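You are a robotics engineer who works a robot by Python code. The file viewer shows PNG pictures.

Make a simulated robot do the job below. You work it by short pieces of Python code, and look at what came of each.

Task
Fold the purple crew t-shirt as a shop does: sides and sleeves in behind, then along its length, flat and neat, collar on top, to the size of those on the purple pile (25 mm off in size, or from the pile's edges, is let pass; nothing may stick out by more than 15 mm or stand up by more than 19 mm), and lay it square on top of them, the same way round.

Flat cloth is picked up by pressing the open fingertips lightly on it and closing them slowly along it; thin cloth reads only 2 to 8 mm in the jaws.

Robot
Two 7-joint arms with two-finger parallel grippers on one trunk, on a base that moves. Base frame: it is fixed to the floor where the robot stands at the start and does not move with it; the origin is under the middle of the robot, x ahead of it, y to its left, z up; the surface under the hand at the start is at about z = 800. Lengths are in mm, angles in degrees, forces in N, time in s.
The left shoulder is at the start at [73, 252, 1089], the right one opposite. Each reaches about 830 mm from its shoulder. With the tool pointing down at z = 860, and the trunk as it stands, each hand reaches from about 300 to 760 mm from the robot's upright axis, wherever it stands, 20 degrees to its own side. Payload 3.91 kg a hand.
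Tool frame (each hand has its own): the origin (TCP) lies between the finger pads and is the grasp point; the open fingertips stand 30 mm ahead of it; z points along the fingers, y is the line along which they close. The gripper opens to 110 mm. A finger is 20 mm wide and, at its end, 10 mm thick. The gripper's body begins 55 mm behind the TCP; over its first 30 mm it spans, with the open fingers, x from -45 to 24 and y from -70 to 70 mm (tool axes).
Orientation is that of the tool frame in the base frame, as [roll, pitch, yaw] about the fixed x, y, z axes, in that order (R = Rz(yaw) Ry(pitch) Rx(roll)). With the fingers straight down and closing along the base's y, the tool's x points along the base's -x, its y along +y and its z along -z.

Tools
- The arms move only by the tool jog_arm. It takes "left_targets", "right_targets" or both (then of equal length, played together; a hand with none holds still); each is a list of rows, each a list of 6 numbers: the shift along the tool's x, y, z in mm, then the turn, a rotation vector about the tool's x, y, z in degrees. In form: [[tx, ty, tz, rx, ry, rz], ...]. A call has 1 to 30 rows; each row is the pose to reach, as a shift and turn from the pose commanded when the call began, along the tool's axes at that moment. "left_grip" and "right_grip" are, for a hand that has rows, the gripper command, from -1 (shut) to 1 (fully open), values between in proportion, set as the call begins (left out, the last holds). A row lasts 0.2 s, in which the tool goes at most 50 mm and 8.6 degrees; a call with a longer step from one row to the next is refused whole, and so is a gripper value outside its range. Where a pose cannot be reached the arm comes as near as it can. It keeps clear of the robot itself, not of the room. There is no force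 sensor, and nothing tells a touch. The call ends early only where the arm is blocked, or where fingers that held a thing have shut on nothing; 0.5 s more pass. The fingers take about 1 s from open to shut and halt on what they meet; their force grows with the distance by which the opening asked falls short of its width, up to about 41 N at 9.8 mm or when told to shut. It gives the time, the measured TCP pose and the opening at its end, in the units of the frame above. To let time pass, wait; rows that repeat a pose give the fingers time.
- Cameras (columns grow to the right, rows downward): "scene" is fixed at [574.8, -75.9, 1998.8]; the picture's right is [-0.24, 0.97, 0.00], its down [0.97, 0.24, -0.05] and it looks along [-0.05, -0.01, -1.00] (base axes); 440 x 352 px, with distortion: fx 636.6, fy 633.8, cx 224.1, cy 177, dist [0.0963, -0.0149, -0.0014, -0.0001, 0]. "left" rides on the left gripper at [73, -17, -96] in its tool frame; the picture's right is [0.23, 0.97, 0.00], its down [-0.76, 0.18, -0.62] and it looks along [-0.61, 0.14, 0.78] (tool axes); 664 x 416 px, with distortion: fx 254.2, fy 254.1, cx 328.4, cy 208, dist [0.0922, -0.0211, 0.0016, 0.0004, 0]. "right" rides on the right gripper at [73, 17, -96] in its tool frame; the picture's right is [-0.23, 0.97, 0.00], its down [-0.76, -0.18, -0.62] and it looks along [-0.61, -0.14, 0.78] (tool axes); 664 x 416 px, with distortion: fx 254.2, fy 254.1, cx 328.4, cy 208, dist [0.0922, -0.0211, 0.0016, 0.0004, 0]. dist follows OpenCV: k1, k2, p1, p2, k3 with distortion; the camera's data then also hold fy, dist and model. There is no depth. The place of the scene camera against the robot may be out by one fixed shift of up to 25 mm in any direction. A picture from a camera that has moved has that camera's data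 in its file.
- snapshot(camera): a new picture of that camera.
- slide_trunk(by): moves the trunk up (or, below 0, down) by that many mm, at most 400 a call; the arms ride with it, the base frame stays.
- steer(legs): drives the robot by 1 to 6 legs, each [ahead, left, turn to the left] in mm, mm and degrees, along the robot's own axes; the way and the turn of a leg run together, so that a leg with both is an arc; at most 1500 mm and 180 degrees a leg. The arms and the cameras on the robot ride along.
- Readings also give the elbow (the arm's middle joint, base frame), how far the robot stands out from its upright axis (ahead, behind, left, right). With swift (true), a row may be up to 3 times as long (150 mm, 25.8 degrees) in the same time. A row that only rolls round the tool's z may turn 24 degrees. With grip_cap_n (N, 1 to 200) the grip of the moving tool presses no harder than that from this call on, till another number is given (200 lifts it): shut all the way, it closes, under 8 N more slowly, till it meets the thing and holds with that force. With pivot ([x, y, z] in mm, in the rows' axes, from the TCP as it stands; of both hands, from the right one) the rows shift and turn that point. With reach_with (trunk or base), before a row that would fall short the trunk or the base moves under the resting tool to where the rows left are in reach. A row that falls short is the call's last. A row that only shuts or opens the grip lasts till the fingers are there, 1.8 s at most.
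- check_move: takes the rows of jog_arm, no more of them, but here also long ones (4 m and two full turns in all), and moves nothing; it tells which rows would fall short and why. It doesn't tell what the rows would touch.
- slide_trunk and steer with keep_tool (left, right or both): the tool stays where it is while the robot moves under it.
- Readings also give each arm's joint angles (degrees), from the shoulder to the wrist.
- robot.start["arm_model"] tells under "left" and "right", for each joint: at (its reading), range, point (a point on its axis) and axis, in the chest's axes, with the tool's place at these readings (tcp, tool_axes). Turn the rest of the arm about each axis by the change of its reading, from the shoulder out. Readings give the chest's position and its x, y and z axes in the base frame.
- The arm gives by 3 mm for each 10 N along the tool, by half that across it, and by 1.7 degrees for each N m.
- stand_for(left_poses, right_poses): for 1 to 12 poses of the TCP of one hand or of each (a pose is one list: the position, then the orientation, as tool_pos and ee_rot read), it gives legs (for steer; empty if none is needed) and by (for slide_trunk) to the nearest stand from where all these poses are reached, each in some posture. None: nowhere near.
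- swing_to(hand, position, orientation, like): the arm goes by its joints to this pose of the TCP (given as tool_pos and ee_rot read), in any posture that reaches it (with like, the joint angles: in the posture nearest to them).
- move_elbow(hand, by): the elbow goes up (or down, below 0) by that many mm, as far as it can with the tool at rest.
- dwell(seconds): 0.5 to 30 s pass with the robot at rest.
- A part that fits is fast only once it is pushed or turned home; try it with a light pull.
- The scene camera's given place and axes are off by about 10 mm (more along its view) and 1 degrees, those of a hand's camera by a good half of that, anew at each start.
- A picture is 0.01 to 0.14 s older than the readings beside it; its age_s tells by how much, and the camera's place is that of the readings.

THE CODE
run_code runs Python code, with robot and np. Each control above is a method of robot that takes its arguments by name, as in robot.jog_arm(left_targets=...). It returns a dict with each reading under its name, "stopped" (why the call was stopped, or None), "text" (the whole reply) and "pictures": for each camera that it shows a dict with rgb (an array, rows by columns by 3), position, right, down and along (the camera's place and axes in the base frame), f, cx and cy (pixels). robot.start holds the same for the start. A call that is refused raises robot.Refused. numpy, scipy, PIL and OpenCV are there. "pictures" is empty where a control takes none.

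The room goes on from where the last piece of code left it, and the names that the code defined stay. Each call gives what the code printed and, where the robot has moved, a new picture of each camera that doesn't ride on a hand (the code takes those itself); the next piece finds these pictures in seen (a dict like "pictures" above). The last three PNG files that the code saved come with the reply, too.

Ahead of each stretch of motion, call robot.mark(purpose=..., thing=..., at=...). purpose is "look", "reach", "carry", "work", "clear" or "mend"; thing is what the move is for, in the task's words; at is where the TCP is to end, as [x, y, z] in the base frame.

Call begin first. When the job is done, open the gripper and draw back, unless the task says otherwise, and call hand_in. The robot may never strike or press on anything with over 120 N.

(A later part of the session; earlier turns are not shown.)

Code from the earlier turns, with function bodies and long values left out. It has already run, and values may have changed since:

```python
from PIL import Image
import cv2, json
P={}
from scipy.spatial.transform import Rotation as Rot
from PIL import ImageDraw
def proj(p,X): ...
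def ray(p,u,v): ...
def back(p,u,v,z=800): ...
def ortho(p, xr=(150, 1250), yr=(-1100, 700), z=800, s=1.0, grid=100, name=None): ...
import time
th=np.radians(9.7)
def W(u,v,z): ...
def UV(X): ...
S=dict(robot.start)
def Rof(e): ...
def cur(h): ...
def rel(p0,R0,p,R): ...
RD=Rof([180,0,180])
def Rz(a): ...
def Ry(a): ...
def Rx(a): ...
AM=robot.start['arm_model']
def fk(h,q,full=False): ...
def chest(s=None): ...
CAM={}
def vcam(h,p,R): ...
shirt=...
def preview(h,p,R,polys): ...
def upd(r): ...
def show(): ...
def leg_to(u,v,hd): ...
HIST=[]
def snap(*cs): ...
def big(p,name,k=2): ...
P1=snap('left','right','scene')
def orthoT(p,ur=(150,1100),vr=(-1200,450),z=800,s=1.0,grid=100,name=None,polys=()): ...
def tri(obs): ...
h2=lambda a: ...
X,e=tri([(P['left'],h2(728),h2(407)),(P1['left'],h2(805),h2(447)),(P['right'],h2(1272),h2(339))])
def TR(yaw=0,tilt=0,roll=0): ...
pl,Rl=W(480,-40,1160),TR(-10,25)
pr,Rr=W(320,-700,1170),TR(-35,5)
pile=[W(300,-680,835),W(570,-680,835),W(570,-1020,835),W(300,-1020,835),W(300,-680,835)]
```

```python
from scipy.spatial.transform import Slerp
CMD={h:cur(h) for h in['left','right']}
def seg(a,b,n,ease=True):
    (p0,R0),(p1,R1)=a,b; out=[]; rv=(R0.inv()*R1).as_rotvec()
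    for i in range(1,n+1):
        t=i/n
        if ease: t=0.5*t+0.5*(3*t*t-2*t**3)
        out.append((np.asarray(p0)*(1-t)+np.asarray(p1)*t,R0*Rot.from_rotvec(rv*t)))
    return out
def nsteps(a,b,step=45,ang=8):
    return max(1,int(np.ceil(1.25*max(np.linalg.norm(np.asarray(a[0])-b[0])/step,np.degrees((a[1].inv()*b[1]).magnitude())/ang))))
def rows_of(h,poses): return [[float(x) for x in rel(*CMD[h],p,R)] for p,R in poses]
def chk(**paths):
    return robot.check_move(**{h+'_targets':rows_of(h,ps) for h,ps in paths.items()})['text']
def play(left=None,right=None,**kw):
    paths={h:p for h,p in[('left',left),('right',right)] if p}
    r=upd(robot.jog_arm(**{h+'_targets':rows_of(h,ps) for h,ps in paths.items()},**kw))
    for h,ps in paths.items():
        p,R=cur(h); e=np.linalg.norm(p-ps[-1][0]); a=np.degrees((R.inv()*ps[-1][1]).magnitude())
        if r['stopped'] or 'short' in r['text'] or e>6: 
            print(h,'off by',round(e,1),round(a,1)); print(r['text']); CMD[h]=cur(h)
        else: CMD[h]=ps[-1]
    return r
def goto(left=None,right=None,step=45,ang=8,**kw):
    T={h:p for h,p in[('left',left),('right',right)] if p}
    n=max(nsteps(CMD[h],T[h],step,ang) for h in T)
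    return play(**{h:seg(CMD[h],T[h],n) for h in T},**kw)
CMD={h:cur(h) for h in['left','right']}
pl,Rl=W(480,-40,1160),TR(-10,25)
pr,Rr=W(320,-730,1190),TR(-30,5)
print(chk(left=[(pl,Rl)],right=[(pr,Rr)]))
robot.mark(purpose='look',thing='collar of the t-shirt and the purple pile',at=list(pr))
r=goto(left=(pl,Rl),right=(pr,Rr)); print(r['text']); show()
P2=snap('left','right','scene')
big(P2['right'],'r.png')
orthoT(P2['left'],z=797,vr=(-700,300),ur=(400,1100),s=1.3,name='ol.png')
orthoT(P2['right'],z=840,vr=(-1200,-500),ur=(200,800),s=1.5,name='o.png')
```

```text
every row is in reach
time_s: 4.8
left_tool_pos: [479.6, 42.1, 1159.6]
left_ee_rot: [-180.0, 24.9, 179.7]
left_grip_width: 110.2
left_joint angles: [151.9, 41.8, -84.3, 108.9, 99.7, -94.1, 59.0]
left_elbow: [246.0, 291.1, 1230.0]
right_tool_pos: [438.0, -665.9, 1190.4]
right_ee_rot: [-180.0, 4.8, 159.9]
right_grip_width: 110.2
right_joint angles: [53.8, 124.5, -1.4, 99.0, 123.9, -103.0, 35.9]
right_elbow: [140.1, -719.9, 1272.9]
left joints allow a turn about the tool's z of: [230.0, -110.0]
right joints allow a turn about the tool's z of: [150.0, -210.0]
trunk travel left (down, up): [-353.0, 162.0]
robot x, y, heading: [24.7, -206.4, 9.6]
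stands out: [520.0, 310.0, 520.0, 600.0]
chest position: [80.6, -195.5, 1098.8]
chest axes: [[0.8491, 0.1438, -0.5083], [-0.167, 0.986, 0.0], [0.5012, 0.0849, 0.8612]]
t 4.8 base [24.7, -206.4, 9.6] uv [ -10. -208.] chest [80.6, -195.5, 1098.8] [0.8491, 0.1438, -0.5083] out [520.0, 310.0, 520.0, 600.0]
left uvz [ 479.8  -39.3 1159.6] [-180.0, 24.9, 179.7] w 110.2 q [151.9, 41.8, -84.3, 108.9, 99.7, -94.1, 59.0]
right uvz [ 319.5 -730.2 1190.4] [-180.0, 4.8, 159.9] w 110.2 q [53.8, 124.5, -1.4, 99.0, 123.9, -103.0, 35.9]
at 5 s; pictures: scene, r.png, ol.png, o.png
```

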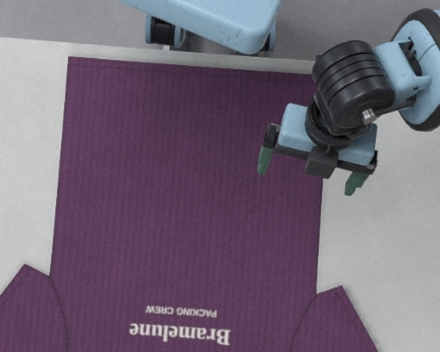

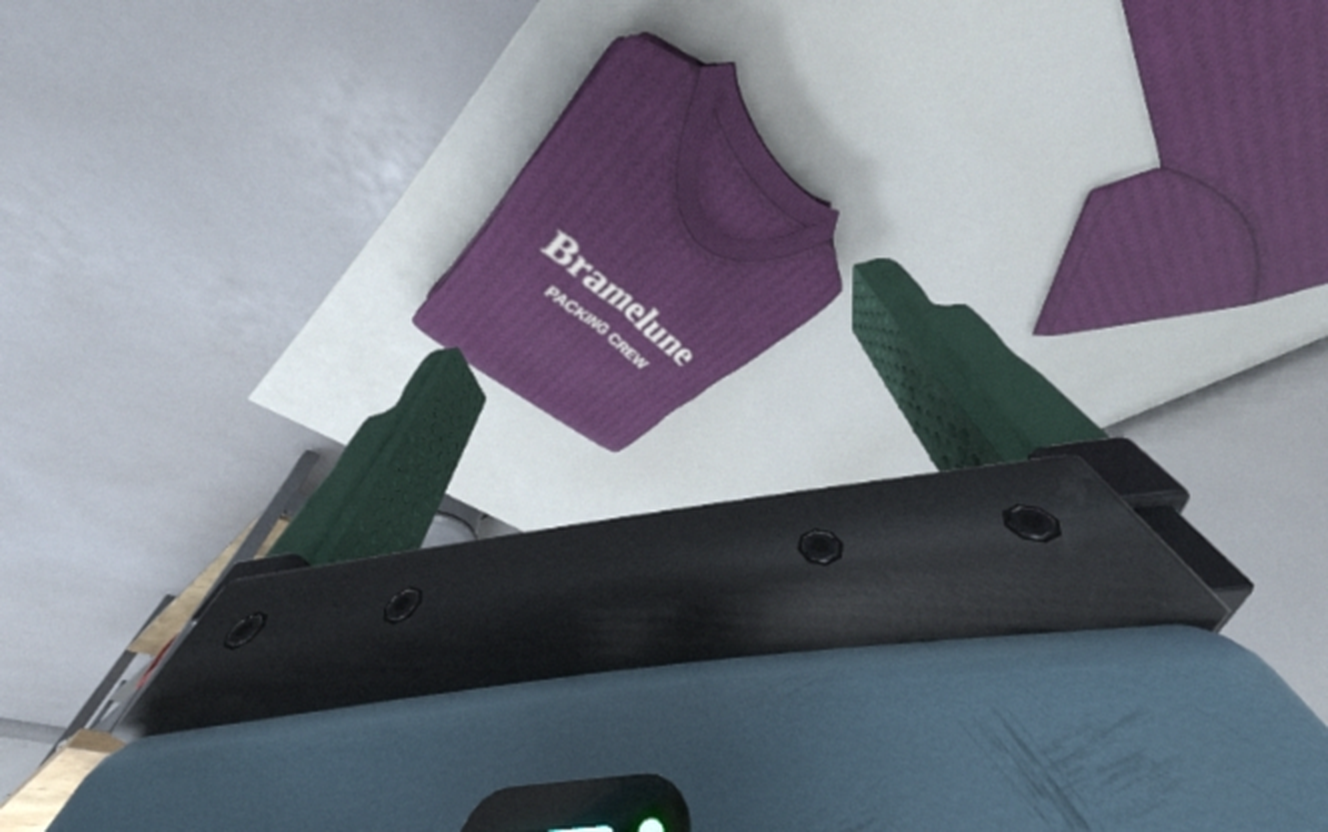

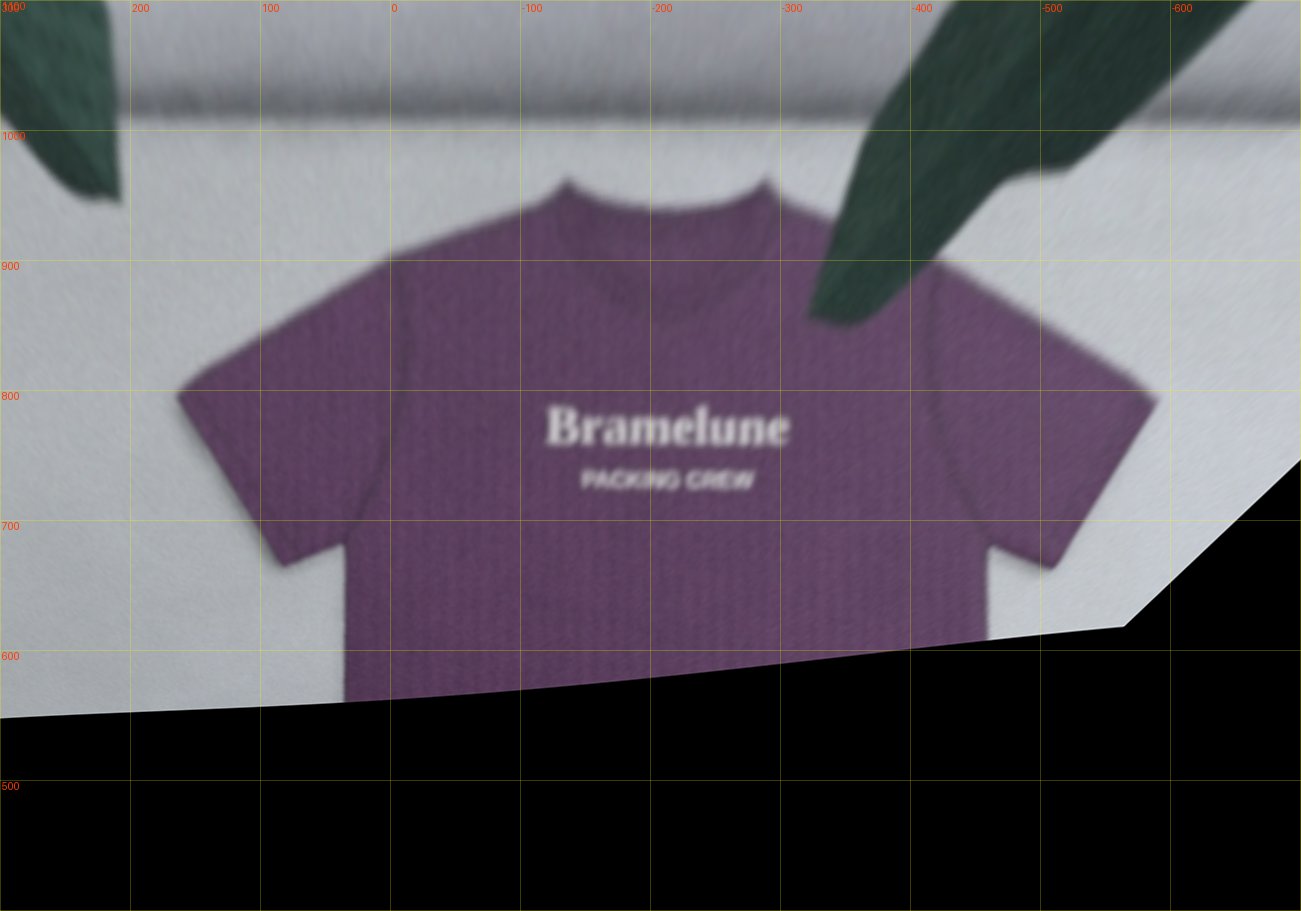

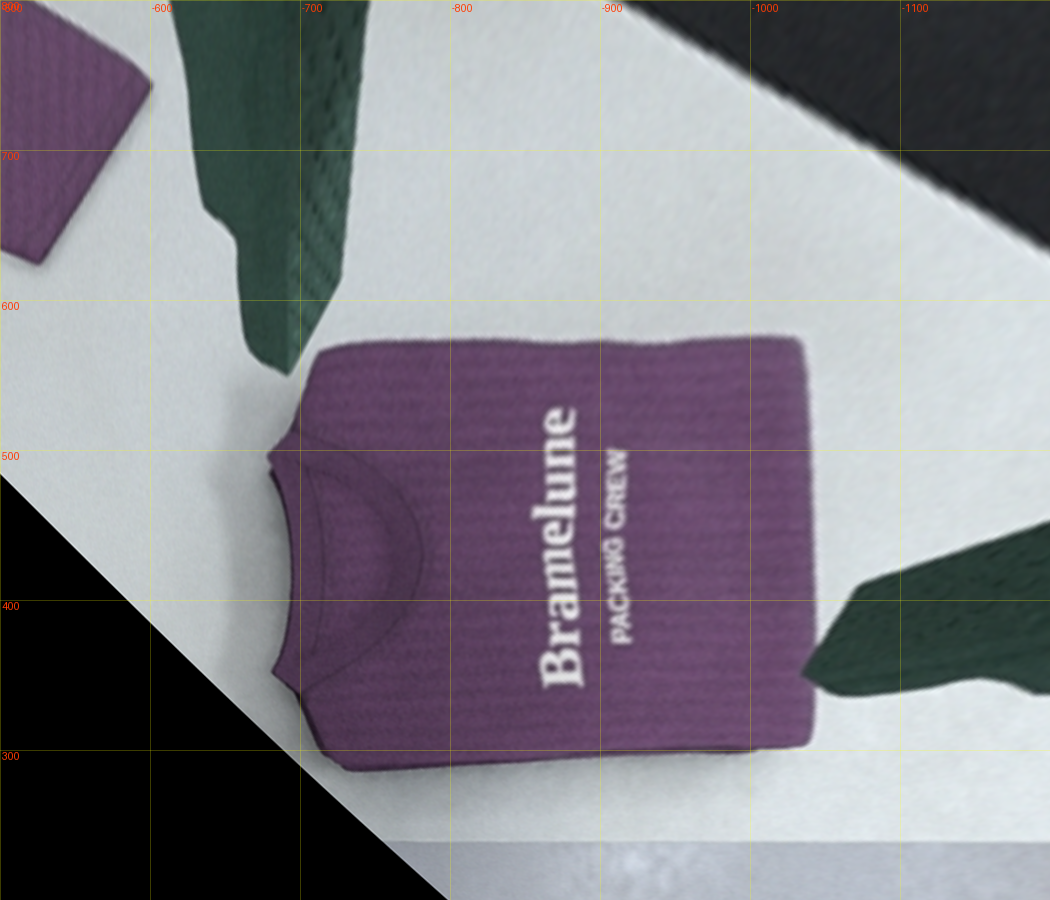

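```python
def eul(R): return [float(x) for x in R.as_euler('xyz',degrees=True)]
def pose6(p,R): return [float(x) for x in p]+eul(R)
def stand(L=None,Rr=None):
    kw={}
    if L: kw['left_poses']=[pose6(*x) for x in L]
    if Rr: kw['right_poses']=[pose6(*x) for x in Rr]
    r=robot.stand_for(**kw)
    if r['legs'] is None: return None
    x,y,a=S['robot x, y, heading']
    for l in r['legs']:
        x+=l[0]*np.cos(np.radians(a))-l[1]*np.sin(np.radians(a)); y+=l[0]*np.sin(np.radians(a))+l[1]*np.cos(np.radians(a)); a+=l[2]
    return np.round(UV([x,y,0])[:2]),round(a-9.7,1),r['by']
t0=time.time()
for u in [760,800,830,860,890,920]:
    print(u,stand([(W(u,40,826),TR(90))],[(W(u,-460,826),TR(-90))]),time.time()-t0)
# side fold with the shirt lying along u
for tl in [0,30,45]:
    print('a',tl,stand([(W(871,13,826),TR(0,tl)),(W(871,-159,836),TR(0,tl))],[(W(351,133,826),TR(0,0)),(W(351,-279,836),TR(0,0))]),time.time()-t0)
import shutil,os
print(os.cpu_count())
```

```text
760 (array([ 140., -208.]), -0.1, -100.0) 0.15398955345153809
800 (array([ 140., -208.]), -0.1, -100.0) 0.34439992904663086
830 (array([ 215., -208.]), -0.1, 100.0) 0.4864983558654785
860 None 0.6224737167358398
890 None 0.7535321712493896
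920 None 0.8865294456481934
a 0 None 0.9999759197235107
a 30 None 1.1247327327728271
a 45 None 1.2561142444610596
2
at 5 s; pictures: scene
```

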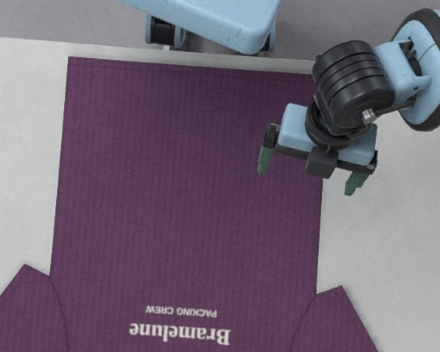

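```python
for dv in [-300,-500,-800,-1100]:
    print('side',dv,stand([(W(600,40+dv,826),TR(0))],[(W(600,-460+dv,826),TR(0))]))
for z in [826,900,1000,1100,1200]:
  for u in [800,850,900,950,1000]:
    print(z,u,stand([(W(u,40,z),TR(0))],[(W(u,-460,z),TR(0))]),end=' | ')
  print()
for u in [900,950,1000,1050,1100,1150]:
    print(u,stand([(W(u,40,1100),TR(0,80))],[(W(u,-460,1100),TR(0,80))]))
big(P2['scene'],'s.png',3)
```

```text
side -300 (array([ 140., -208.]), -0.1, 0.0)
side -500 (array([ 139., -358.]), -0.1, -100.0)
side -800 (array([ 139., -658.]), -0.1, -100.0)
side -1100 (array([ 138., -958.]), -0.1, -100.0)
826 800 (array([ 140., -208.]), -0.1, -100.0) | 826 850 None | 826 900 None | 826 950 None | 826 1000 None | 
900 800 (array([ 215., -208.]), -0.1, 100.0) | 900 850 (array([ 215., -208.]), -0.1, 100.0) | 900 900 None | 900 950 None | 900 1000 None | 
1000 800 (array([ 215., -208.]), -0.1, 100.0) | 1000 850 (array([ 215., -208.]), -0.1, 100.0) | 1000 900 None | 1000 950 None | 1000 1000 None | 
1100 800 (array([ 215., -208.]), -0.1, 100.0) | 1100 850 (array([ 215., -208.]), -0.1, 100.0) | 1100 900 None | 1100 950 None | 1100 1000 None | 
1200 800 (array([ 215., -208.]), -0.1, 100.0) | 1200 850 None | 1200 900 None | 1200 950 None | 1200 1000 None | 
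900 (array([ 140., -208.]), -0.1, 0.0)
950 (array([ 215., -208.]), -0.1, 100.0)
1000 (array([ 215., -208.]), -0.1, 100.0)
1050 (array([ 215., -208.]), -0.1, 100.0)
1100 None
1150 None
at 5 s; pictures: scene, s.png
```

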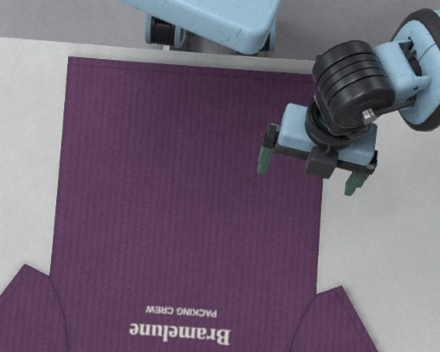

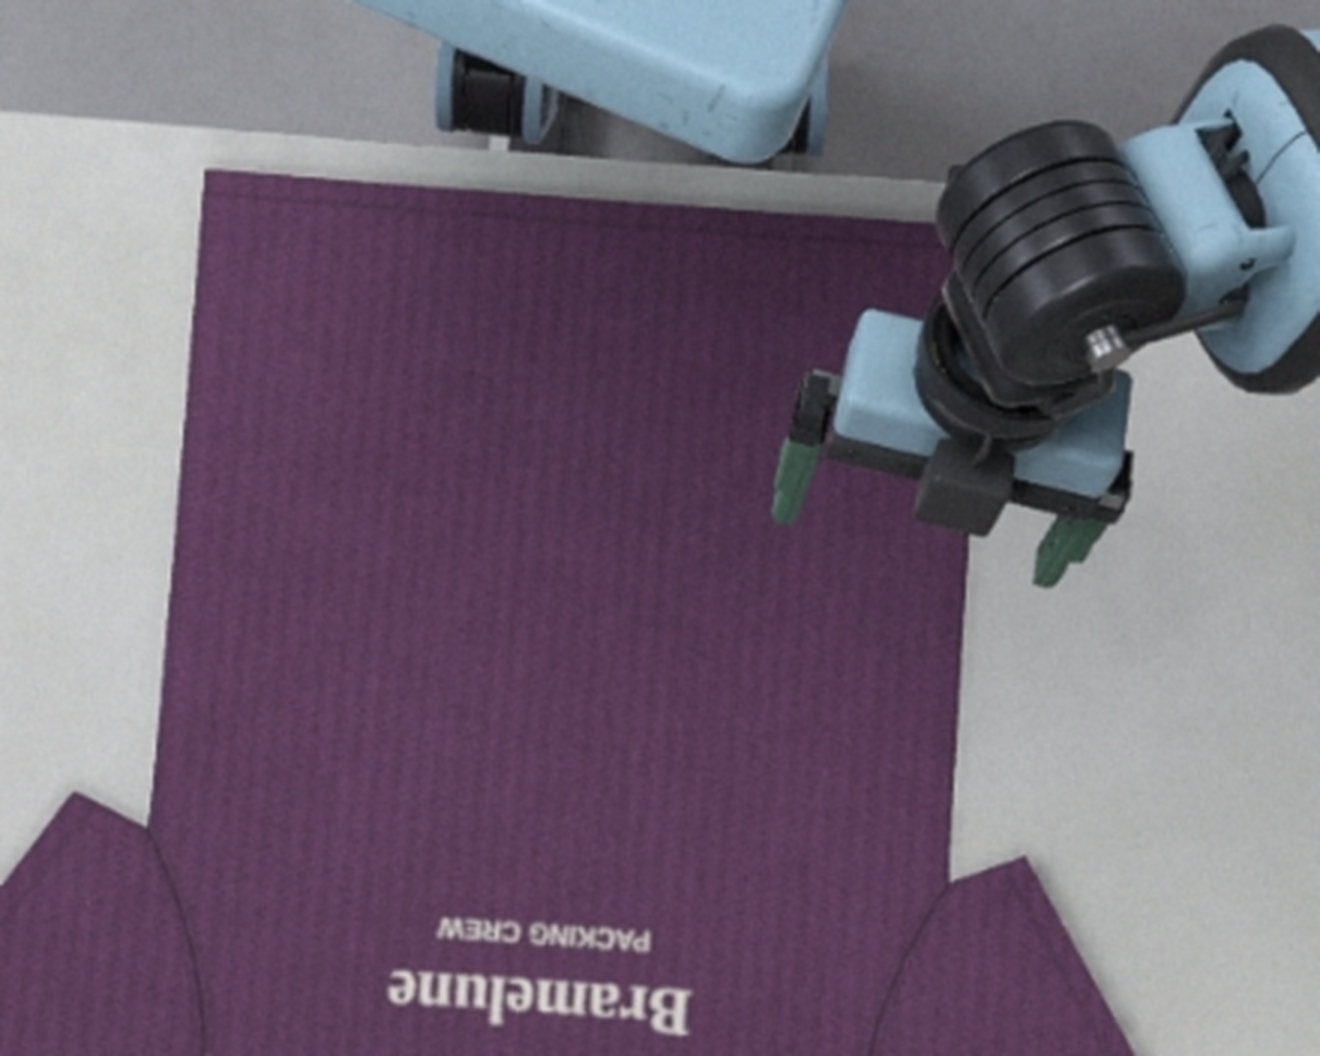

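```python
def torobot(p,xyh):
    x,y,a=xyh; R=Rz(-a); c=dict(p)
    for k in['right','down','along']: c[k]=R.apply(p[k])
    c['position']=R.apply(p['position']-[x,y,0]); return c
X,e=tri([(torobot(P['scene'],[-1,-3.5,0.1]),384,75),(torobot(P2['scene'],[24.7,-206.4,9.6]),249,54)]); print('head corner',X.round(),e)
X,e=tri([(torobot(P['scene'],[-1,-3.5,0.1]),224,41),(torobot(P2['scene'],[24.7,-206.4,9.6]),146,43)]); print('wheel',X.round(),e)
# plane sweep for the pile's top
def rect(p,z,ur,vr,s=1): return np.array(orthoT(p,ur=ur,vr=vr,z=z,s=s,grid=0).convert('L')).astype(float)
def sweep(pa,pb,ur,vr,zs):
    best=[]
    for z in zs:
        a=rect(pa,z,ur,vr); b=rect(pb,z,ur,vr)
        a=cv2.GaussianBlur(a,(0,0),1.2)-cv2.GaussianBlur(a,(0,0),8); b=cv2.GaussianBlur(b,(0,0),1.2)-cv2.GaussianBlur(b,(0,0),8)
        best.append((a*b).sum()/np.sqrt((a*a).sum()*(b*b).sum()))
    i=int(np.argmax(best)); return zs[i],round(best[i],2)
zs=np.arange(780,880,1.0)
for ur in[(330,400),(400,470),(470,540)]:
    print('text',ur,sweep(P1['right'],P2['right'],ur,(-930,-840),zs))
print('collar',sweep(P1['right'],P2['right'],(350,440),(-800,-710),zs))
print('shirt text L0 L2',sweep(P['left'],P2['left'],(715,800),(-280,-110),zs),sweep(P1['left'],P2['left'],(715,800),(-310,-110),zs))
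for n,a,b in [('near shoulder',(250,118),(628,36)),('near neck',(386,211),(734,64)),('far bottom',(178,507),(617,451)),('armpit',(744,458),(1162,167)),('sleeve low',(700,453),(1091,190))]:
    X,e=tri([(P1['right'],h2(a[0]),h2(a[1])),(P2['right'],h2(b[0]),h2(b[1]))]); print(n,UV(X).round(),e)
print('table corner',UV(back(P2['right'],h2(249),h2(398),797)))
c=Image.fromarray(P1['right']['rgb']).crop((90,40,270,240)).resize((1080,1200),Image.LANCZOS)
Image.fromarray(np.clip((np.array(c)/255.)**0.55*255,0,255).astype(np.uint8)).save('c.png')
```

```text
head corner [ 402.   50. 1358.] [0.4, 0.4]
wheel [ 201. -165.  587.] [0.8, 0.8]
text (330, 400) (np.float64(856.0), np.float64(0.96))
text (400, 470) (np.float64(854.0), np.float64(0.92))
text (470, 540) (np.float64(857.0), np.float64(0.97))
collar (np.float64(853.0), np.float64(0.66))
shirt text L0 L2 (np.float64(816.0), np.float64(0.91)) (np.float64(797.0), np.float64(0.9))
near shoulder [ 288. -723.  851.] [2.7, 2.2]
near neck [ 351. -681.  842.] [1.4, 1.3]
far bottom [  563. -1017.   855.] [0.2, 0.2]
armpit [ 672. -468.  805.] [0.4, 0.6]
sleeve low [ 653. -513.  805.] [0.0, 0.1]
table corner [  238.42352572 -1306.83385052   797.        ]
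at 5 s; pictures: c.png
```

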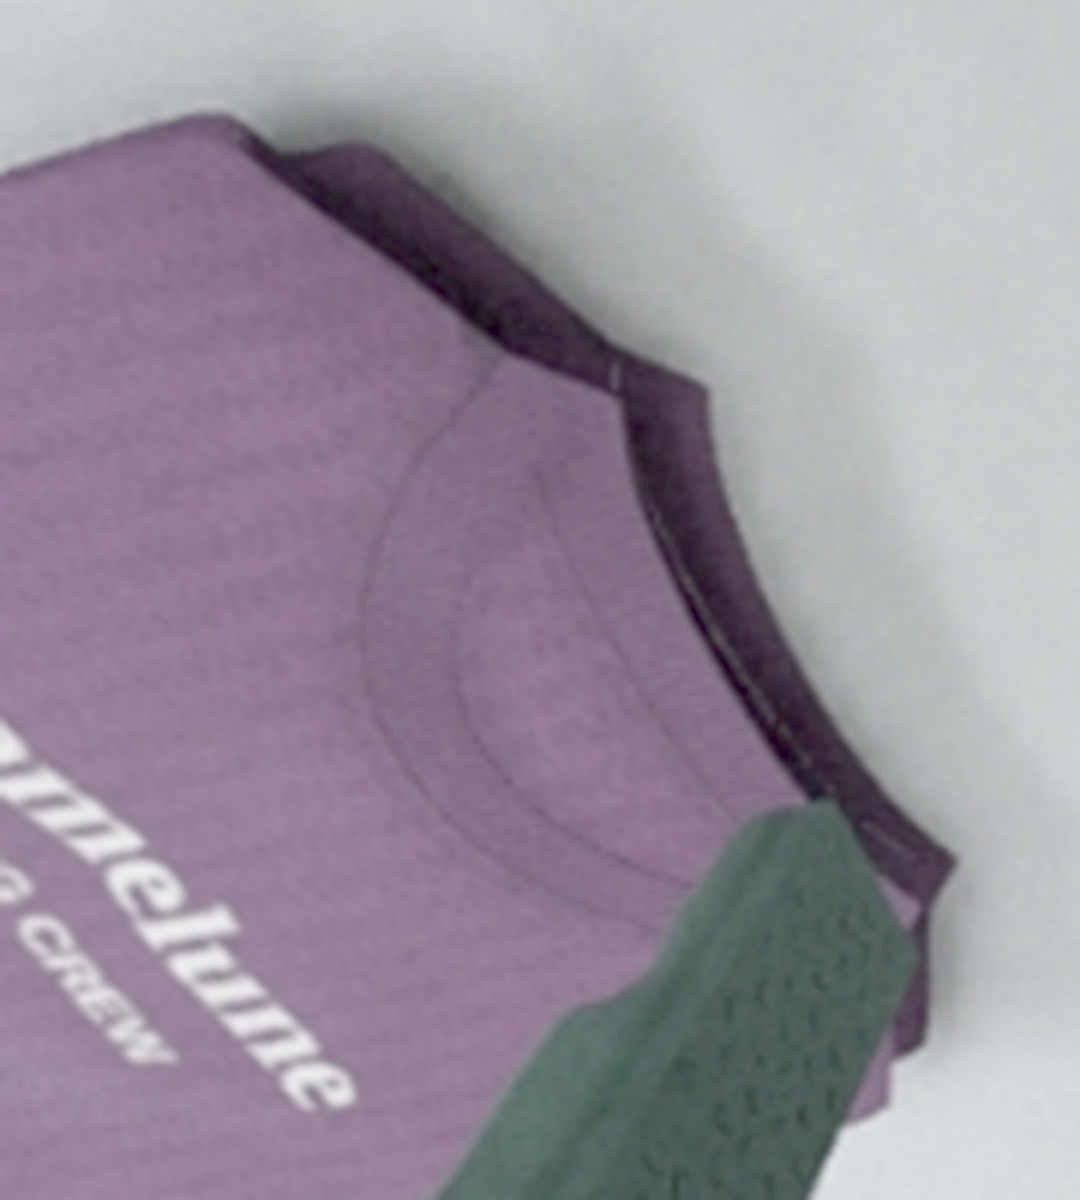

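```python
def virt(st,poses):
    # poses seen from stance st=(u,v,H) -> same poses relative to the robot as it stands now
    x,y,a=S['robot x, y, heading']; o=W(st[0],st[1],0); Rr_=Rz(a-(9.7+st[2]))
    return [(Rr_.apply(np.asarray(p)-o)+[x,y,0],Rr_*R) for p,R in poses]
def vchk(st,left=None,right=None):
    kw={}
    if left: kw['left']=virt(st,left)
    if right: kw['right']=virt(st,right)
    return chk(**kw)[:420]
def TT(yaw=0,tu=0,tv=0):
    # tool yawed about the vertical, then its tip swung toward +u by tu and toward +v by tv
    return Rz(9.7)*Rx(tv)*Ry(-tu)*Rz(yaw)*RD
print(TT(0,30,0).apply([0,0,1]),TT(0,0,30).apply([0,0,1]))
vc=-212;uh=860
up=lambda pr,dz:(pr[0]+[0,0,dz],pr[1])
for H,ub in[(45,100),(60,60),(35,120)]:
  for yawN in [0,180]:
    # left flap, robot on the right, pulling
    for d in [250,330]:
        vb=vc+225-d
        far=(W(uh-25,vc+225,828),TT(0,30)); near=(W(uh-533,vc+345,830),TT(yawN if yawN==0 else -179,0))
        if yawN: continue
        print(H,ub,d,'start',vchk((ub,vb,H),left=[up(near,120),near],right=[up(far,120),far]))
    for d in [200,260,320]:
        if yawN: continue
        vb=vc-67-d
        far=(W(uh-25,vc+53,835),TT(0,30,20)); near=(W(uh-533,vc-67,835),TT(0,0,20))
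        print(H,ub,d,'end',vchk((ub,vb,H),left=[up(near,120),near],right=[up(far,120),far]))
```

```text
[ 0.49285173  0.08424469 -0.8660254 ] [-0.08424469  0.49285173 -0.8660254 ]
45 100 250 start every row is in reach
45 100 330 start right hand would fall short: row 1, 2 (row 1: joint 2 at its end (1 is at the shoulder); short by 72.0 mm and 4.0 degrees; another posture of the arm reaches the last pose; with reach_with the robot looks for a place from which the rows are in reach)
45 100 200 end left hand would fall short: row 1, 2 (row 1: the arm would meet the robot's body; short by 238.0 mm and 31.0 degrees; another posture of the arm reaches the last pose; with reach_with the robot looks for a place from which the rows are in reach)
right hand would fall short: row 2 (row 2: joint 1, 2 at its end (1 is at the shoulder); short by 30.0 mm and 0.0 degrees; another posture of the arm reaches the last pose; w
45 100 260 end right hand would fall short: row 1, 2 (row 1: joint 2 at its end (1 is at the shoulder); short by 69.0 mm and 4.0 degrees; another posture of the arm reaches the last pose; with reach_with the robot looks for a place from which the rows are in reach)
45 100 320 end right hand would fall short: row 1, 2 (row 1: joint 2 at its end (1 is at the shoulder); short by 140.0 mm and 8.0 degrees; the last pose is in reach with the trunk moved by -100.0 mm; with reach_with the robot looks for a place from which the rows are in reach)
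60 60 250 start every row is in reach
60 60 330 start every row is in reach
60 60 200 end left hand would fall short: row 1, 2 (row 1: the arm would meet the robot's body; short by 325.0 mm and 44.0 degrees; the last pose is in reach with the trunk moved by 50.0 mm; with reach_with the robot looks for a place from which the rows are in reach)
60 60 260 end every row is in reach
60 60 320 end right hand would fall short: row 2 (row 2: joint 1, 2 at its end (1 is at the shoulder); short by 10.0 mm and 0.0 degrees; another posture of the arm reaches the last pose; with reach_with the robot looks for a place from which the rows are in reach)
35 120 250 start right hand would fall short: row 1, 2 (row 1: joint 2 at its end (1 is at the shoulder); short by 87.0 mm and 4.0 degrees; another posture of the arm reaches the last pose; with reach_with the robot looks for a place from which the rows are in reach)
35 120 330 start right hand would fall short: row 1, 2 (row 1: joint 2 at its end (1 is at the shoulder); short by 176.0 mm and 7.0 degrees; the last pose is in reach with the trunk moved by -50.0 mm; with reach_with the robot looks for a place from which the rows are in reach)
35 120 200 end left hand would fall short: row 1 (row 1: the arm would meet the robot's body; short by 20.0 mm and 2.0 degrees; another posture of the arm reaches the last pose; with reach_with the robot looks for a place from which the rows are in reach)
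right hand would fall short: row 1, 2 (row 1: joint 2 at its end (1 is at the shoulder); short by 109.0 mm and 6.0 degrees; another posture of the arm reaches the last pose; with 
35 120 260 end right hand would fall short: row 1, 2 (row 1: joint 2 at its end (1 is at the shoulder); short by 180.0 mm and 9.0 degrees; the last pose is in reach with the trunk moved by -50.0 mm; with reach_with the robot looks for a place from which the rows are in reach)
35 120 320 end right hand would fall short: row 1, 2 (row 1: joint 2 at its end (1 is at the shoulder); short by 249.0 mm and 11.0 degrees; no clear posture reaches the last pose from here; it does with the base 100.0 mm ahead and 0.0 to the left and the trunk moved by -150.0; with reach_with the robot looks for a place from which the rows are in reach)
at 5 s; pictures: scene
```

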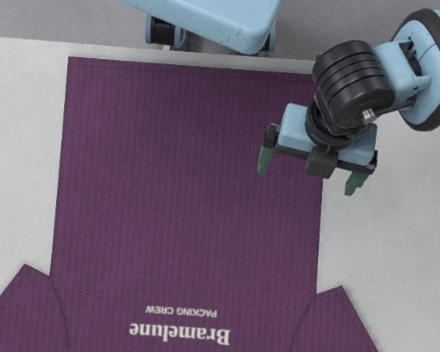

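```python
from scipy.optimize import least_squares
AX={h:np.array([np.array(a)/np.linalg.norm(a) for a in AM[h]['axis']]) for h in AM}
PT={h:np.array(AM[h]['point']) for h in AM}
LIM={h:np.array(AM[h]['range']) for h in AM}
def fkj(h,q):
    R=np.eye(3); t=np.zeros(3); pts=np.zeros((7,3)); axs=np.zeros((7,3)); dq=np.radians(np.asarray(q)-AM[h]['at'])
    for i in range(7):
        a=AX[h][i]; c=PT[h][i]; pts[i]=R@c+t; axs[i]=R@a
        r=cv2.Rodrigues(a*dq[i])[0]; t=t+R@(c-r@c); R=R@r
    p=R@np.array(AM[h]['tcp'])+t; Rt=R@np.array(AM[h]['tool_axes']).T
    J=np.vstack([np.cross(axs,p-pts).T,axs.T*200])
    return p,Rt,J,pts
CH0=(np.array([56.6,3.5,1098.5]),np.array(robot.start['chest axes']).T)
def chest_at(st,ch=None):
    c,C=ch or CH0; R=Rz(9.7+st[2]); return W(st[0],st[1],0)+R.apply(c),R.as_matrix()@C
def ik(h,p,R,q0,ch,it=60,null=0.3):
    c,C=ch; pt=C.T@(np.asarray(p)-c); Rt=C.T@R.as_matrix(); q=np.array(q0,float)
    lo,hi=LIM[h].T; mid=(lo+hi)/2; half=(hi-lo)/2
    for k in range(it):
        pp,RR,J,pts=fkj(h,q)
        e=np.r_[pt-pp,200*cv2.Rodrigues(Rt@RR.T)[0].ravel()]
        Ji=J.T@np.linalg.inv(J@J.T+25*np.eye(6))
        x=(q-mid)/half; g=-(x**5)*null*(k<it-12)
        d=Ji@e+(np.eye(7)-Ji@J)@g
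        n=np.abs(d).max(); d*=min(1,0.25/max(n,1e-9))
        q=np.clip(q+np.degrees(d),lo,hi)
    pp,RR,J,pts=fkj(h,q)
    err=np.linalg.norm(np.r_[pt-pp,200*cv2.Rodrigues(Rt@RR.T)[0].ravel()])
    return q,err,np.minimum(q-lo,hi-q).min(),(C@pts.T).T+c
rng=np.random.default_rng(0)
def allik(h,p,R,ch,n=30):
    out=[]
    for i in range(n):
        q0=rng.uniform(*LIM[h].T); q,e,m,pts=ik(h,p,R,q0,ch)
        if e<1 and not any(np.abs(q-o[0]).max()<25 for o in out): out.append((q,m,pts[3]))
    return sorted(out,key=lambda o:-o[1])
np.set_printoptions(suppress=True,linewidth=150)
ch=chest()
for h,v,yaw in[('left',3,-90),('right',-427,90),('right',-427,-90),('left',3,90)]:
    print(h,yaw)
    for q,m,el in allik(h,W(300,v,830),TT(yaw),ch): print('  ',q.round(),round(m),UV(el).round())
```

```text
left -90
right 90
right -90
left 90
at 5 s; pictures: none, as the robot has not moved
```

```python
print(ik('left',*cur('left'),S['left_joint angles'],ch)[:3])
for u in[300,340,380]:
    print(u,ik('left',W(u,3,830),TT(-90),S['left_joint angles'],ch,it=150)[:3])
print(chk(left=[(W(300,3,950),TT(-90)),(W(300,3,830),TT(-90))],right=[(W(300,-427,950),TT(90)),(W(300,-427,830),TT(90))]))
```

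```text
(array([145.51665837,  40.98041977, -76.285845  , 108.85299901,  96.42636368, -99.23377036,  59.77003284]), np.float64(1.0247593068766006e-13), np.float64(15.766229643352787))
300 (array([108.01061236,  57.21782369, -93.94078802, 144.        ,  74.20961883, -87.40814427,  -1.2304641 ]), np.float64(8.664734226794108), np.float64(0.0))
340 (array([109.23832869,  55.64351302, -92.91973685, 137.77294555,  76.60835083, -86.54287633,  -7.20533309]), np.float64(9.532931148469529e-14), np.float64(6.227054447739391))
380 (array([110.24940026,  53.43116224, -92.21804766, 129.91637319,  78.53460562, -85.931907  , -12.89106982]), np.float64(3.280830577698224e-13), np.float64(14.083626811478638))
left hand would fall short: row 1, 2 (row 1: joint 4 at its end (1 is at the shoulder); short by 19.0 mm and 5.0 degrees; the last pose is in reach with the trunk moved by 50.0 mm; with reach_with the robot looks for a place from which the rows are in reach)
right hand would fall short: row 1, 2 (row 1: joint 4 at its end (1 is at the shoulder); short by 65.0 mm and 20.0 degrees; the last pose is in reach with the trunk moved by 50.0 mm; with reach_with the robot looks for a place from which the rows are in reach)
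at 5 s; pictures: scene
```

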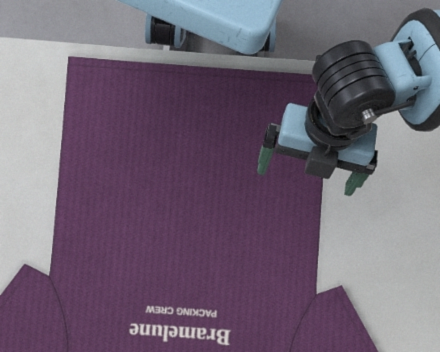

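```python
res=set()
for uf in range(700,1000,30):
    for vv in [-212,-180]:
        for un,dvn in[(None,0),(330,0),(330,-120),(330,120),(250,0)]:
            L=[(W(uf,vv,828),TT(0,0))]
            Rr_=[(W(un,vv+dvn,828),TT(0))] if un else None
            s=stand(L,Rr_)
            if s: res.add((s[1],s[2],float(s[0][0])))
import collections
D=collections.defaultdict(list)
for H,by,u in res: D[(round(H),by)].append(u)
for k in sorted(D): print(k,sorted(set(D[k])))
```

```text
(-60, 0.0) [64.0, 65.0]
(-60, 100.0) [65.0]
(-30, 0.0) [-10.0, 64.0, 65.0]
(-30, 100.0) [139.0, 140.0]
(-15, -100.0) [64.0]
(-15, 0.0) [64.0, 139.0, 140.0]
(0, 0.0) [139.0]
at 5 s; pictures: scene
```

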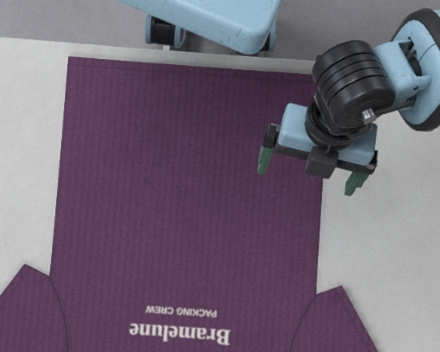

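```python
QN={'left':np.array([109,55,-93,125,76,-86,-7.]),'right':np.array([109,55,93,125,-76,-86,7.])}
# find the right arm's mirror posture
print([ (q.round(),round(m),UV(el).round()) for q,m,el in allik('right',W(450,-427,830),TT(90),chest(),20)])
print([ (q.round(),round(m),UV(el).round()) for q,m,el in allik('left',W(450,3,830),TT(-90),chest(),20)])
SH={'left':np.array([20,252,0.]),'right':np.array([20,-252,0.])}
def quick(h,p,R,st,dz=100):
    # shoulder-wrist distance, and wrist place in the robot's frame
    c,C=chest_at(st,(CH0[0]+[0,0,dz],CH0[1])); w=np.asarray(p)-190*R.apply([0,0,1])
    return np.linalg.norm(w-(c+C@SH[h])),Rz(-(9.7+st[2])).apply(w-W(st[0],st[1],0))
for H,ub in[(-30,170),(-40,160),(-50,100),(-60,65)]:
  for s in[1,-1]:
    print('H',H,'ub',ub,'flap',s)
    for vb in ([vc+350,vc+420,vc+500] if s==1 else [vc+150,vc+220,vc+300]):
        o=[]
        for (wf,wn) in[(225,345),(53,-67)]:
            df,_=quick('left',W(uh-25,vc+s*wf,830),TT(0,25,0),(ub,vb,H)); dn,wn_=quick('right',W(uh-533,vc+s*wn,830),TT(0,0,0),(ub,vb,H))
            o.append((round(df),round(dn),wn_[:2].round()))
        print('   ',vb-vc,o)
```

```text
[(array([108.,  50., -87., 115.,  80., -88., -25.]), 27, array([ 295., -693., 1038.])), (array([ 108.,   50.,  -87.,  115., -100.,   87.,  155.]), 17, array([ 295., -694., 1039.])), (array([-40., 137.,  53., 115.,  94., -63., -23.]), 10, array([ 315., -667., 1159.])), (array([-37., 139.,  49., 115., -85.,  60., 157.]), 8, array([ 316., -661., 1171.]))]
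[(array([111.,  48., -91., 115.,  81., -86., -23.]), 29, array([ 305.,  274., 1048.])), (array([115.,  48., -96., 115., -97.,  83., 158.]), 14, array([ 307.,  273., 1064.])), (array([-41., 138.,  54., 115.,  93., -63., -22.]), 9, array([ 321.,  248., 1157.])), (array([-38., 140.,  51., 115., -85.,  61., 158.]), 7, array([ 322.,  242., 1168.]))]
H -30 ub 170 flap 1
    350 [(534, 370, array([138.,  74.])), (649, 321, array([ 344., -283.]))]
    420 [(577, 327, array([173.,  14.])), (702, 362, array([ 379., -343.]))]
    500 [(633, 292, array([213., -56.])), (767, 418, array([ 419., -413.]))]
H -30 ub 170 flap -1
    150 [(709, 367, array([ 383., -350.])), (582, 323, array([177.,   7.]))]
    220 [(765, 416, array([ 418., -411.])), (631, 292, array([212., -54.]))]
    300 [(832, 479, array([ 458., -480.])), (691, 276, array([ 252., -123.]))]
H -40 ub 160 flap 1
    350 [(499, 394, array([131., 104.])), (611, 365, array([ 396., -212.]))]
    420 [(541, 358, array([176.,  50.])), (663, 404, array([ 441., -266.]))]
    500 [(595, 329, array([228., -11.])), (727, 458, array([ 492., -327.]))]
H -40 ub 160 flap -1
    150 [(670, 409, array([ 446., -272.])), (546, 354, array([181.,  44.]))]
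    220 [(726, 456, array([ 491., -325.])), (593, 329, array([226., -10.]))]
    300 [(792, 517, array([ 543., -387.])), (652, 318, array([278., -71.]))]
H -50 ub 100 flap 1
    350 [(508, 458, array([150., 171.])), (606, 453, array([465., -94.]))]
    420 [(544, 430, array([203., 126.])), (655, 488, array([ 519., -139.]))]
    500 [(592, 411, array([265.,  74.])), (715, 537, array([ 580., -191.]))]
H -50 ub 100 flap -1
    150 [(661, 493, array([ 525., -144.])), (548, 428, array([209., 121.]))]
    220 [(714, 536, array([ 579., -189.])), (591, 411, array([263.,  76.]))]
    300 [(777, 591, array([ 640., -241.])), (645, 407, array([324.,  24.]))]
H -60 ub 65 flap 1
    350 [(506, 506, array([135., 224.])), (592, 524, array([492.,  18.]))]
    420 [(537, 485, array([196., 189.])), (638, 558, array([553., -17.]))]
    500 [(579, 473, array([265., 149.])), (694, 605, array([622., -57.]))]
H -60 ub 65 flap -1
    150 [(643, 562, array([560., -21.])), (540, 483, array([203., 185.]))]
    220 [(693, 603, array([620., -56.])), (578, 473, array([264., 150.]))]
    300 [(753, 656, array([690., -96.])), (628, 474, array([333., 110.]))]
at 5 s; pictures: none, as the robot has not moved
```

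```python
robot.mark(purpose='reach',thing='hem of the purple crew t-shirt',at=list(W(300,3,830)))
r=upd(robot.steer(legs=[leg_to(-310,-212,9.7)]))
r=upd(robot.slide_trunk(by=100)); show(); print(S['trunk travel left (down, up)'])
CMD={h:cur(h) for h in['left','right']}
P3=snap('left','right','scene')
big(P3['left'],'l.png'); big(P3['right'],'r.png')
```

```text
t 9.0 base [-276.7, -263.3, 10.1] uv [-317. -213.] chest [-248.1, -256.0, 1202.2] [0.9249, 0.158, -0.3458] out [520.0, 280.0, 500.0, 610.0]
left uvz [ 174.3  -43.1 1258.4] [180.0, 24.7, 179.8] w 110.2 q [118.6, 34.5, -57.5, 104.3, 84.0, -111.7, 56.0]
right uvz [  15.3 -733.7 1288. ] [-179.9, 4.8, 159.9] w 110.2 q [35.3, 118.9, 8.5, 96.5, 119.1, -105.4, 39.2]
[-453.0, 62.0]
at 9 s; pictures: scene, l.png, r.png
```

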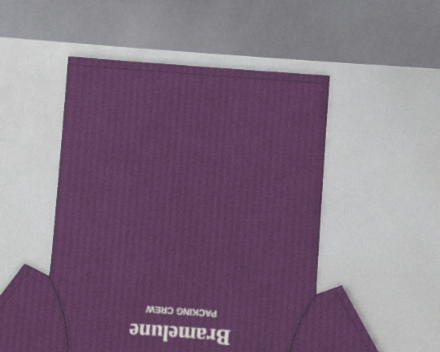

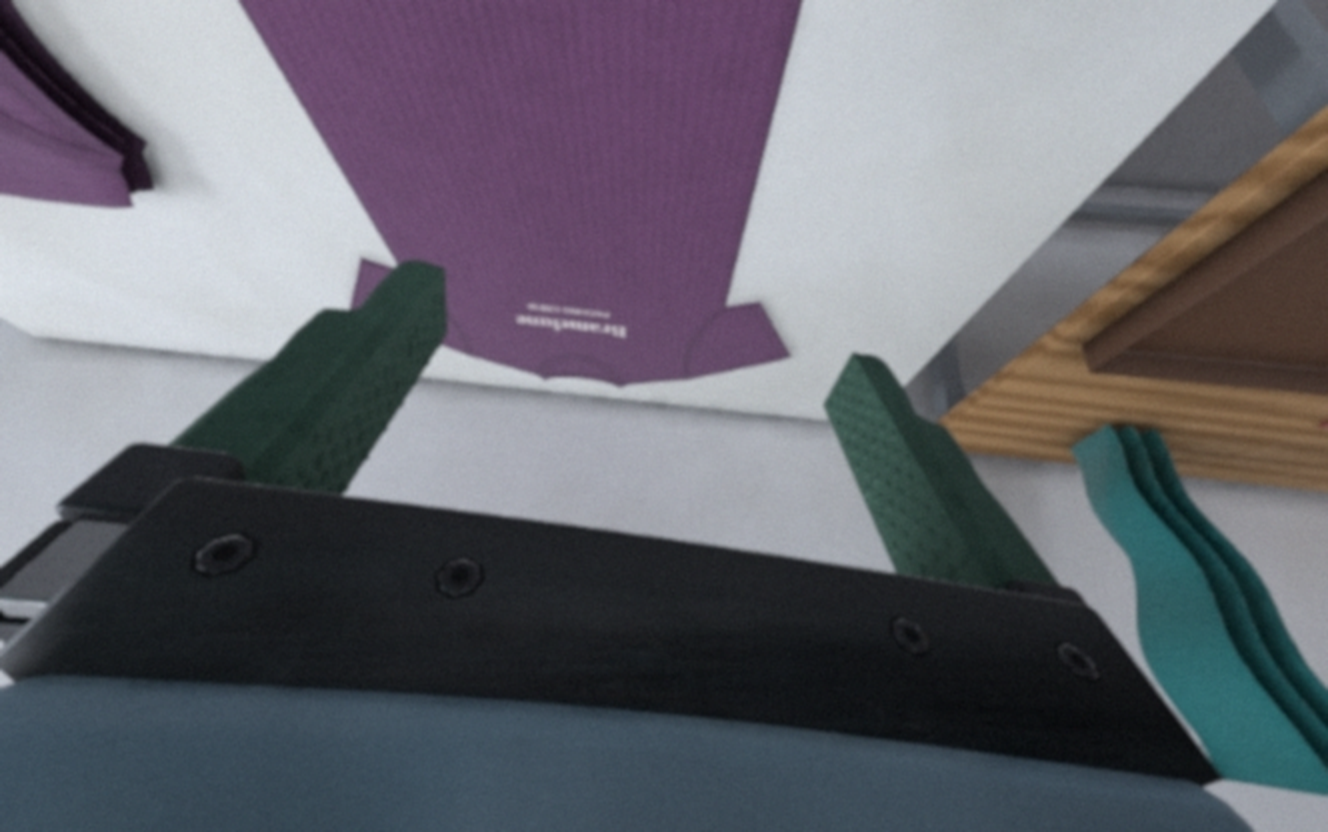

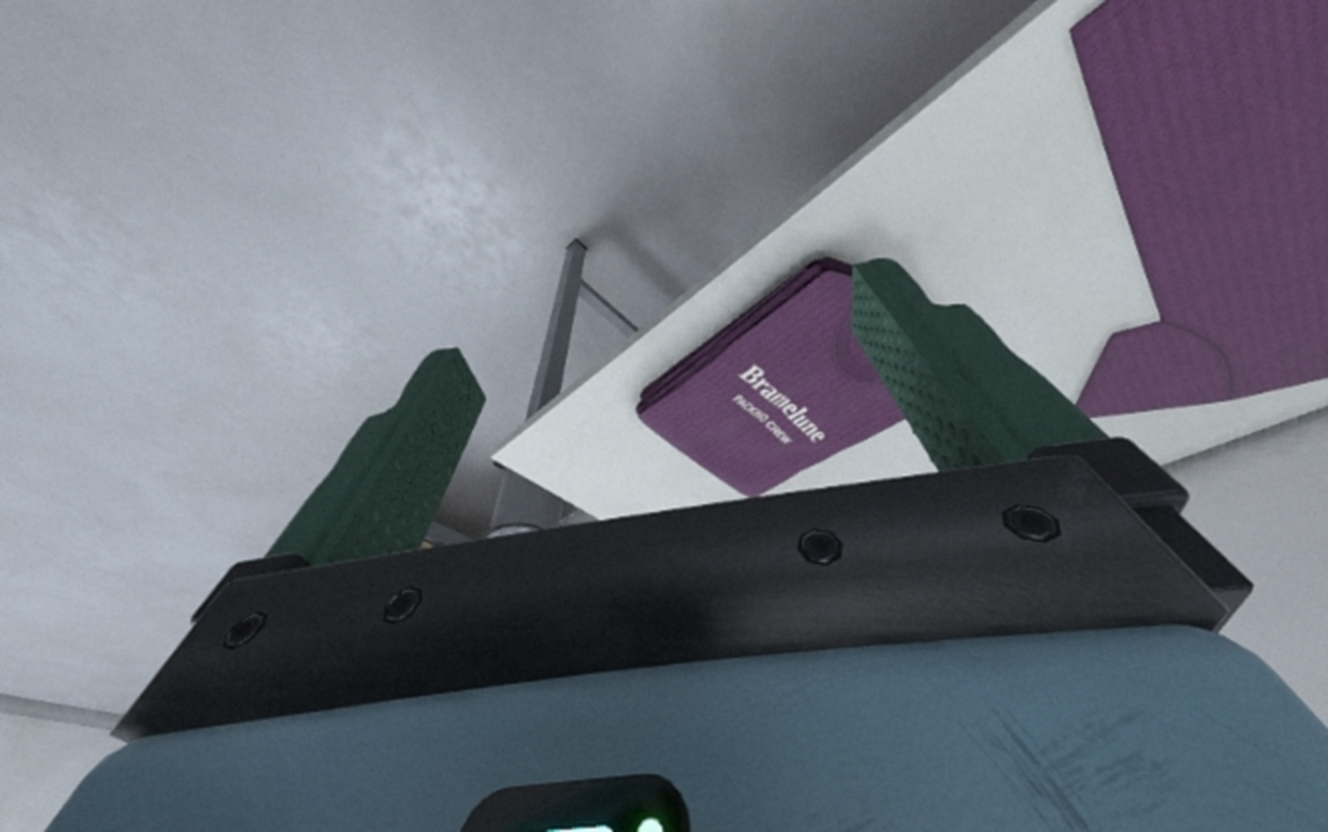

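```python
def chest_rel():
    x,y,a=S['robot x, y, heading']; c,C=chest(); R=Rz(-a)
    return R.apply(c-[x,y,0]),R.as_matrix()@C
CH1=chest_rel(); print(CH1)
ch=chest()
for h,v,yaw in[('left',3,-90),('right',-427,90)]:
    q=np.array([100,50,-87,100,80,-88,-25.])
    for (u,z,tu) in[(298,960,0),(298,830,0),(290,950,15),(260,1150,45),(200,1400,75),(190,1400,60),(330,1330,60),(420,1200,45)]:
        q,e,m,pts=ik(h,W(u,v,z),TT(yaw,tu),q,ch); print(h,u,z,tu,q.round(),round(e,1),round(m),UV(pts[3]).round())
print(chk(left=[(W(u,3,z),TT(-90,tu)) for (u,z,tu) in[(298,960,0),(298,830,0),(290,950,15),(260,1150,45),(190,1400,65),(330,1330,60),(420,1200,45)]]))
print(chk(right=[(W(u,-427,z),TT(90,tu)) for (u,z,tu) in[(298,960,0),(298,830,0),(290,950,15),(260,1150,45),(190,1400,65),(330,1330,60),(420,1200,45)]]))
```

```text
(array([  29.43696805,    2.17138485, 1202.2       ]), array([[ 0.93827493,  0.00706865,  0.34582348],
       [-0.00664518,  0.99995654, -0.00248443],
       [-0.3458    ,  0.0001    ,  0.9383    ]]))
left 298 960 0 [105.  28. -89.  66.  87. -87. -52.] 0.0 28 [  39.  169. 1169.]
left 298 830 0 [ 90.  23. -82.  55.  75. -79. -57.] 0.0 36 [  31.  142. 1087.]
left 290 950 15 [100.  36. -85.  84.  70. -79. -40.] 0.0 36 [  14.  212. 1146.]
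left 260 1150 45 [116.  47. -81. 112.  58. -81. -25.] 0.0 32 [ -23.  266. 1223.]
left 200 1400 75 [133.  47. -67. 118.  52. -89. -27.] 0.0 26 [ -46.  267. 1301.]
left 190 1400 60 [141.  45. -71. 109.  70. -94. -30.] 0.0 21 [ -53.  255. 1334.]
left 330 1330 60 [125.  37. -71.  91.  55. -81. -40.] 0.0 34 [   2.  219. 1276.]
left 420 1200 45 [115.  26. -72.  65.  58. -74. -52.] 0.0 41 [  41.  161. 1231.]
right 298 960 0 [105.  28. -89.  66.  87. -87. -52.] 0.0 28 [  38. -592. 1169.]
right 298 830 0 [ 90.  23. -82.  55.  75. -79. -57.] 0.0 36 [  30. -565. 1087.]
right 290 950 15 [100.  36. -84.  84.  70. -79. -41.] 0.0 36 [  13. -635. 1146.]
right 260 1150 45 [115.  48. -81. 112.  58. -81. -25.] 0.0 32 [ -25. -689. 1222.]
right 200 1400 75 [133.  48. -67. 118.  52. -89. -27.] 0.0 26 [ -47. -690. 1300.]
right 190 1400 60 [141.  45. -71. 109.  70. -94. -30.] 0.0 21 [ -54. -678. 1333.]
right 330 1330 60 [125.  37. -70.  91.  55. -81. -40.] 0.0 34 [   1. -642. 1276.]
right 420 1200 45 [115.  26. -72.  65.  58. -74. -53.] 0.0 41 [  41. -583. 1230.]
every row is in reach
right hand would fall short: row 1, 2, 3, 7 (row 1: joint 1, 2 at its end (1 is at the shoulder); short by 33.0 mm and 7.0 degrees; another posture of the arm reaches the last pose; with reach_with the robot looks for a place from which the rows are in reach)
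at 9 s; pictures: scene
```

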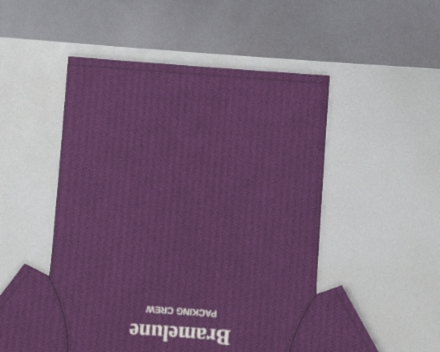

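```python
def G(w): return float(np.clip(w/55.1-1,-1,1))
robot.mark(purpose='reach',thing='hem of the purple crew t-shirt',at=list(W(298,-427,950)))
r=upd(robot.swing_to(hand='right',position=[float(x) for x in W(298,-427,950)],orientation=eul(TT(90)),like=[104,28,-89,66,87,-87,-52]))
CMD['right']=cur('right')
r=goto(left=(W(298,3,950),TT(-90)),left_grip=G(60)); show()
P4=snap('left','right','scene')
big(P4['left'],'l.png'); big(P4['right'],'r.png')
```

```text
t 16.9 base [-276.7, -263.3, 10.1] uv [-317. -213.] chest [-248.7, -255.7, 1202.6] [0.9252, 0.158, -0.345] out [680.0, 280.0, 450.0, 450.0]
left uvz [298.5   2.3 952. ] [-180.0, 0.3, 99.5] w 60.2 q [99.6, 26.9, -79.9, 65.1, 79.4, -90.6, -52.9]
right uvz [ 297.8 -427.   950.2] [-180.0, -0.2, -80.3] w 110.2 q [103.0, 27.6, -86.8, 65.3, 84.1, -87.3, -52.3]
at 17 s; pictures: scene, l.png, r.png
```

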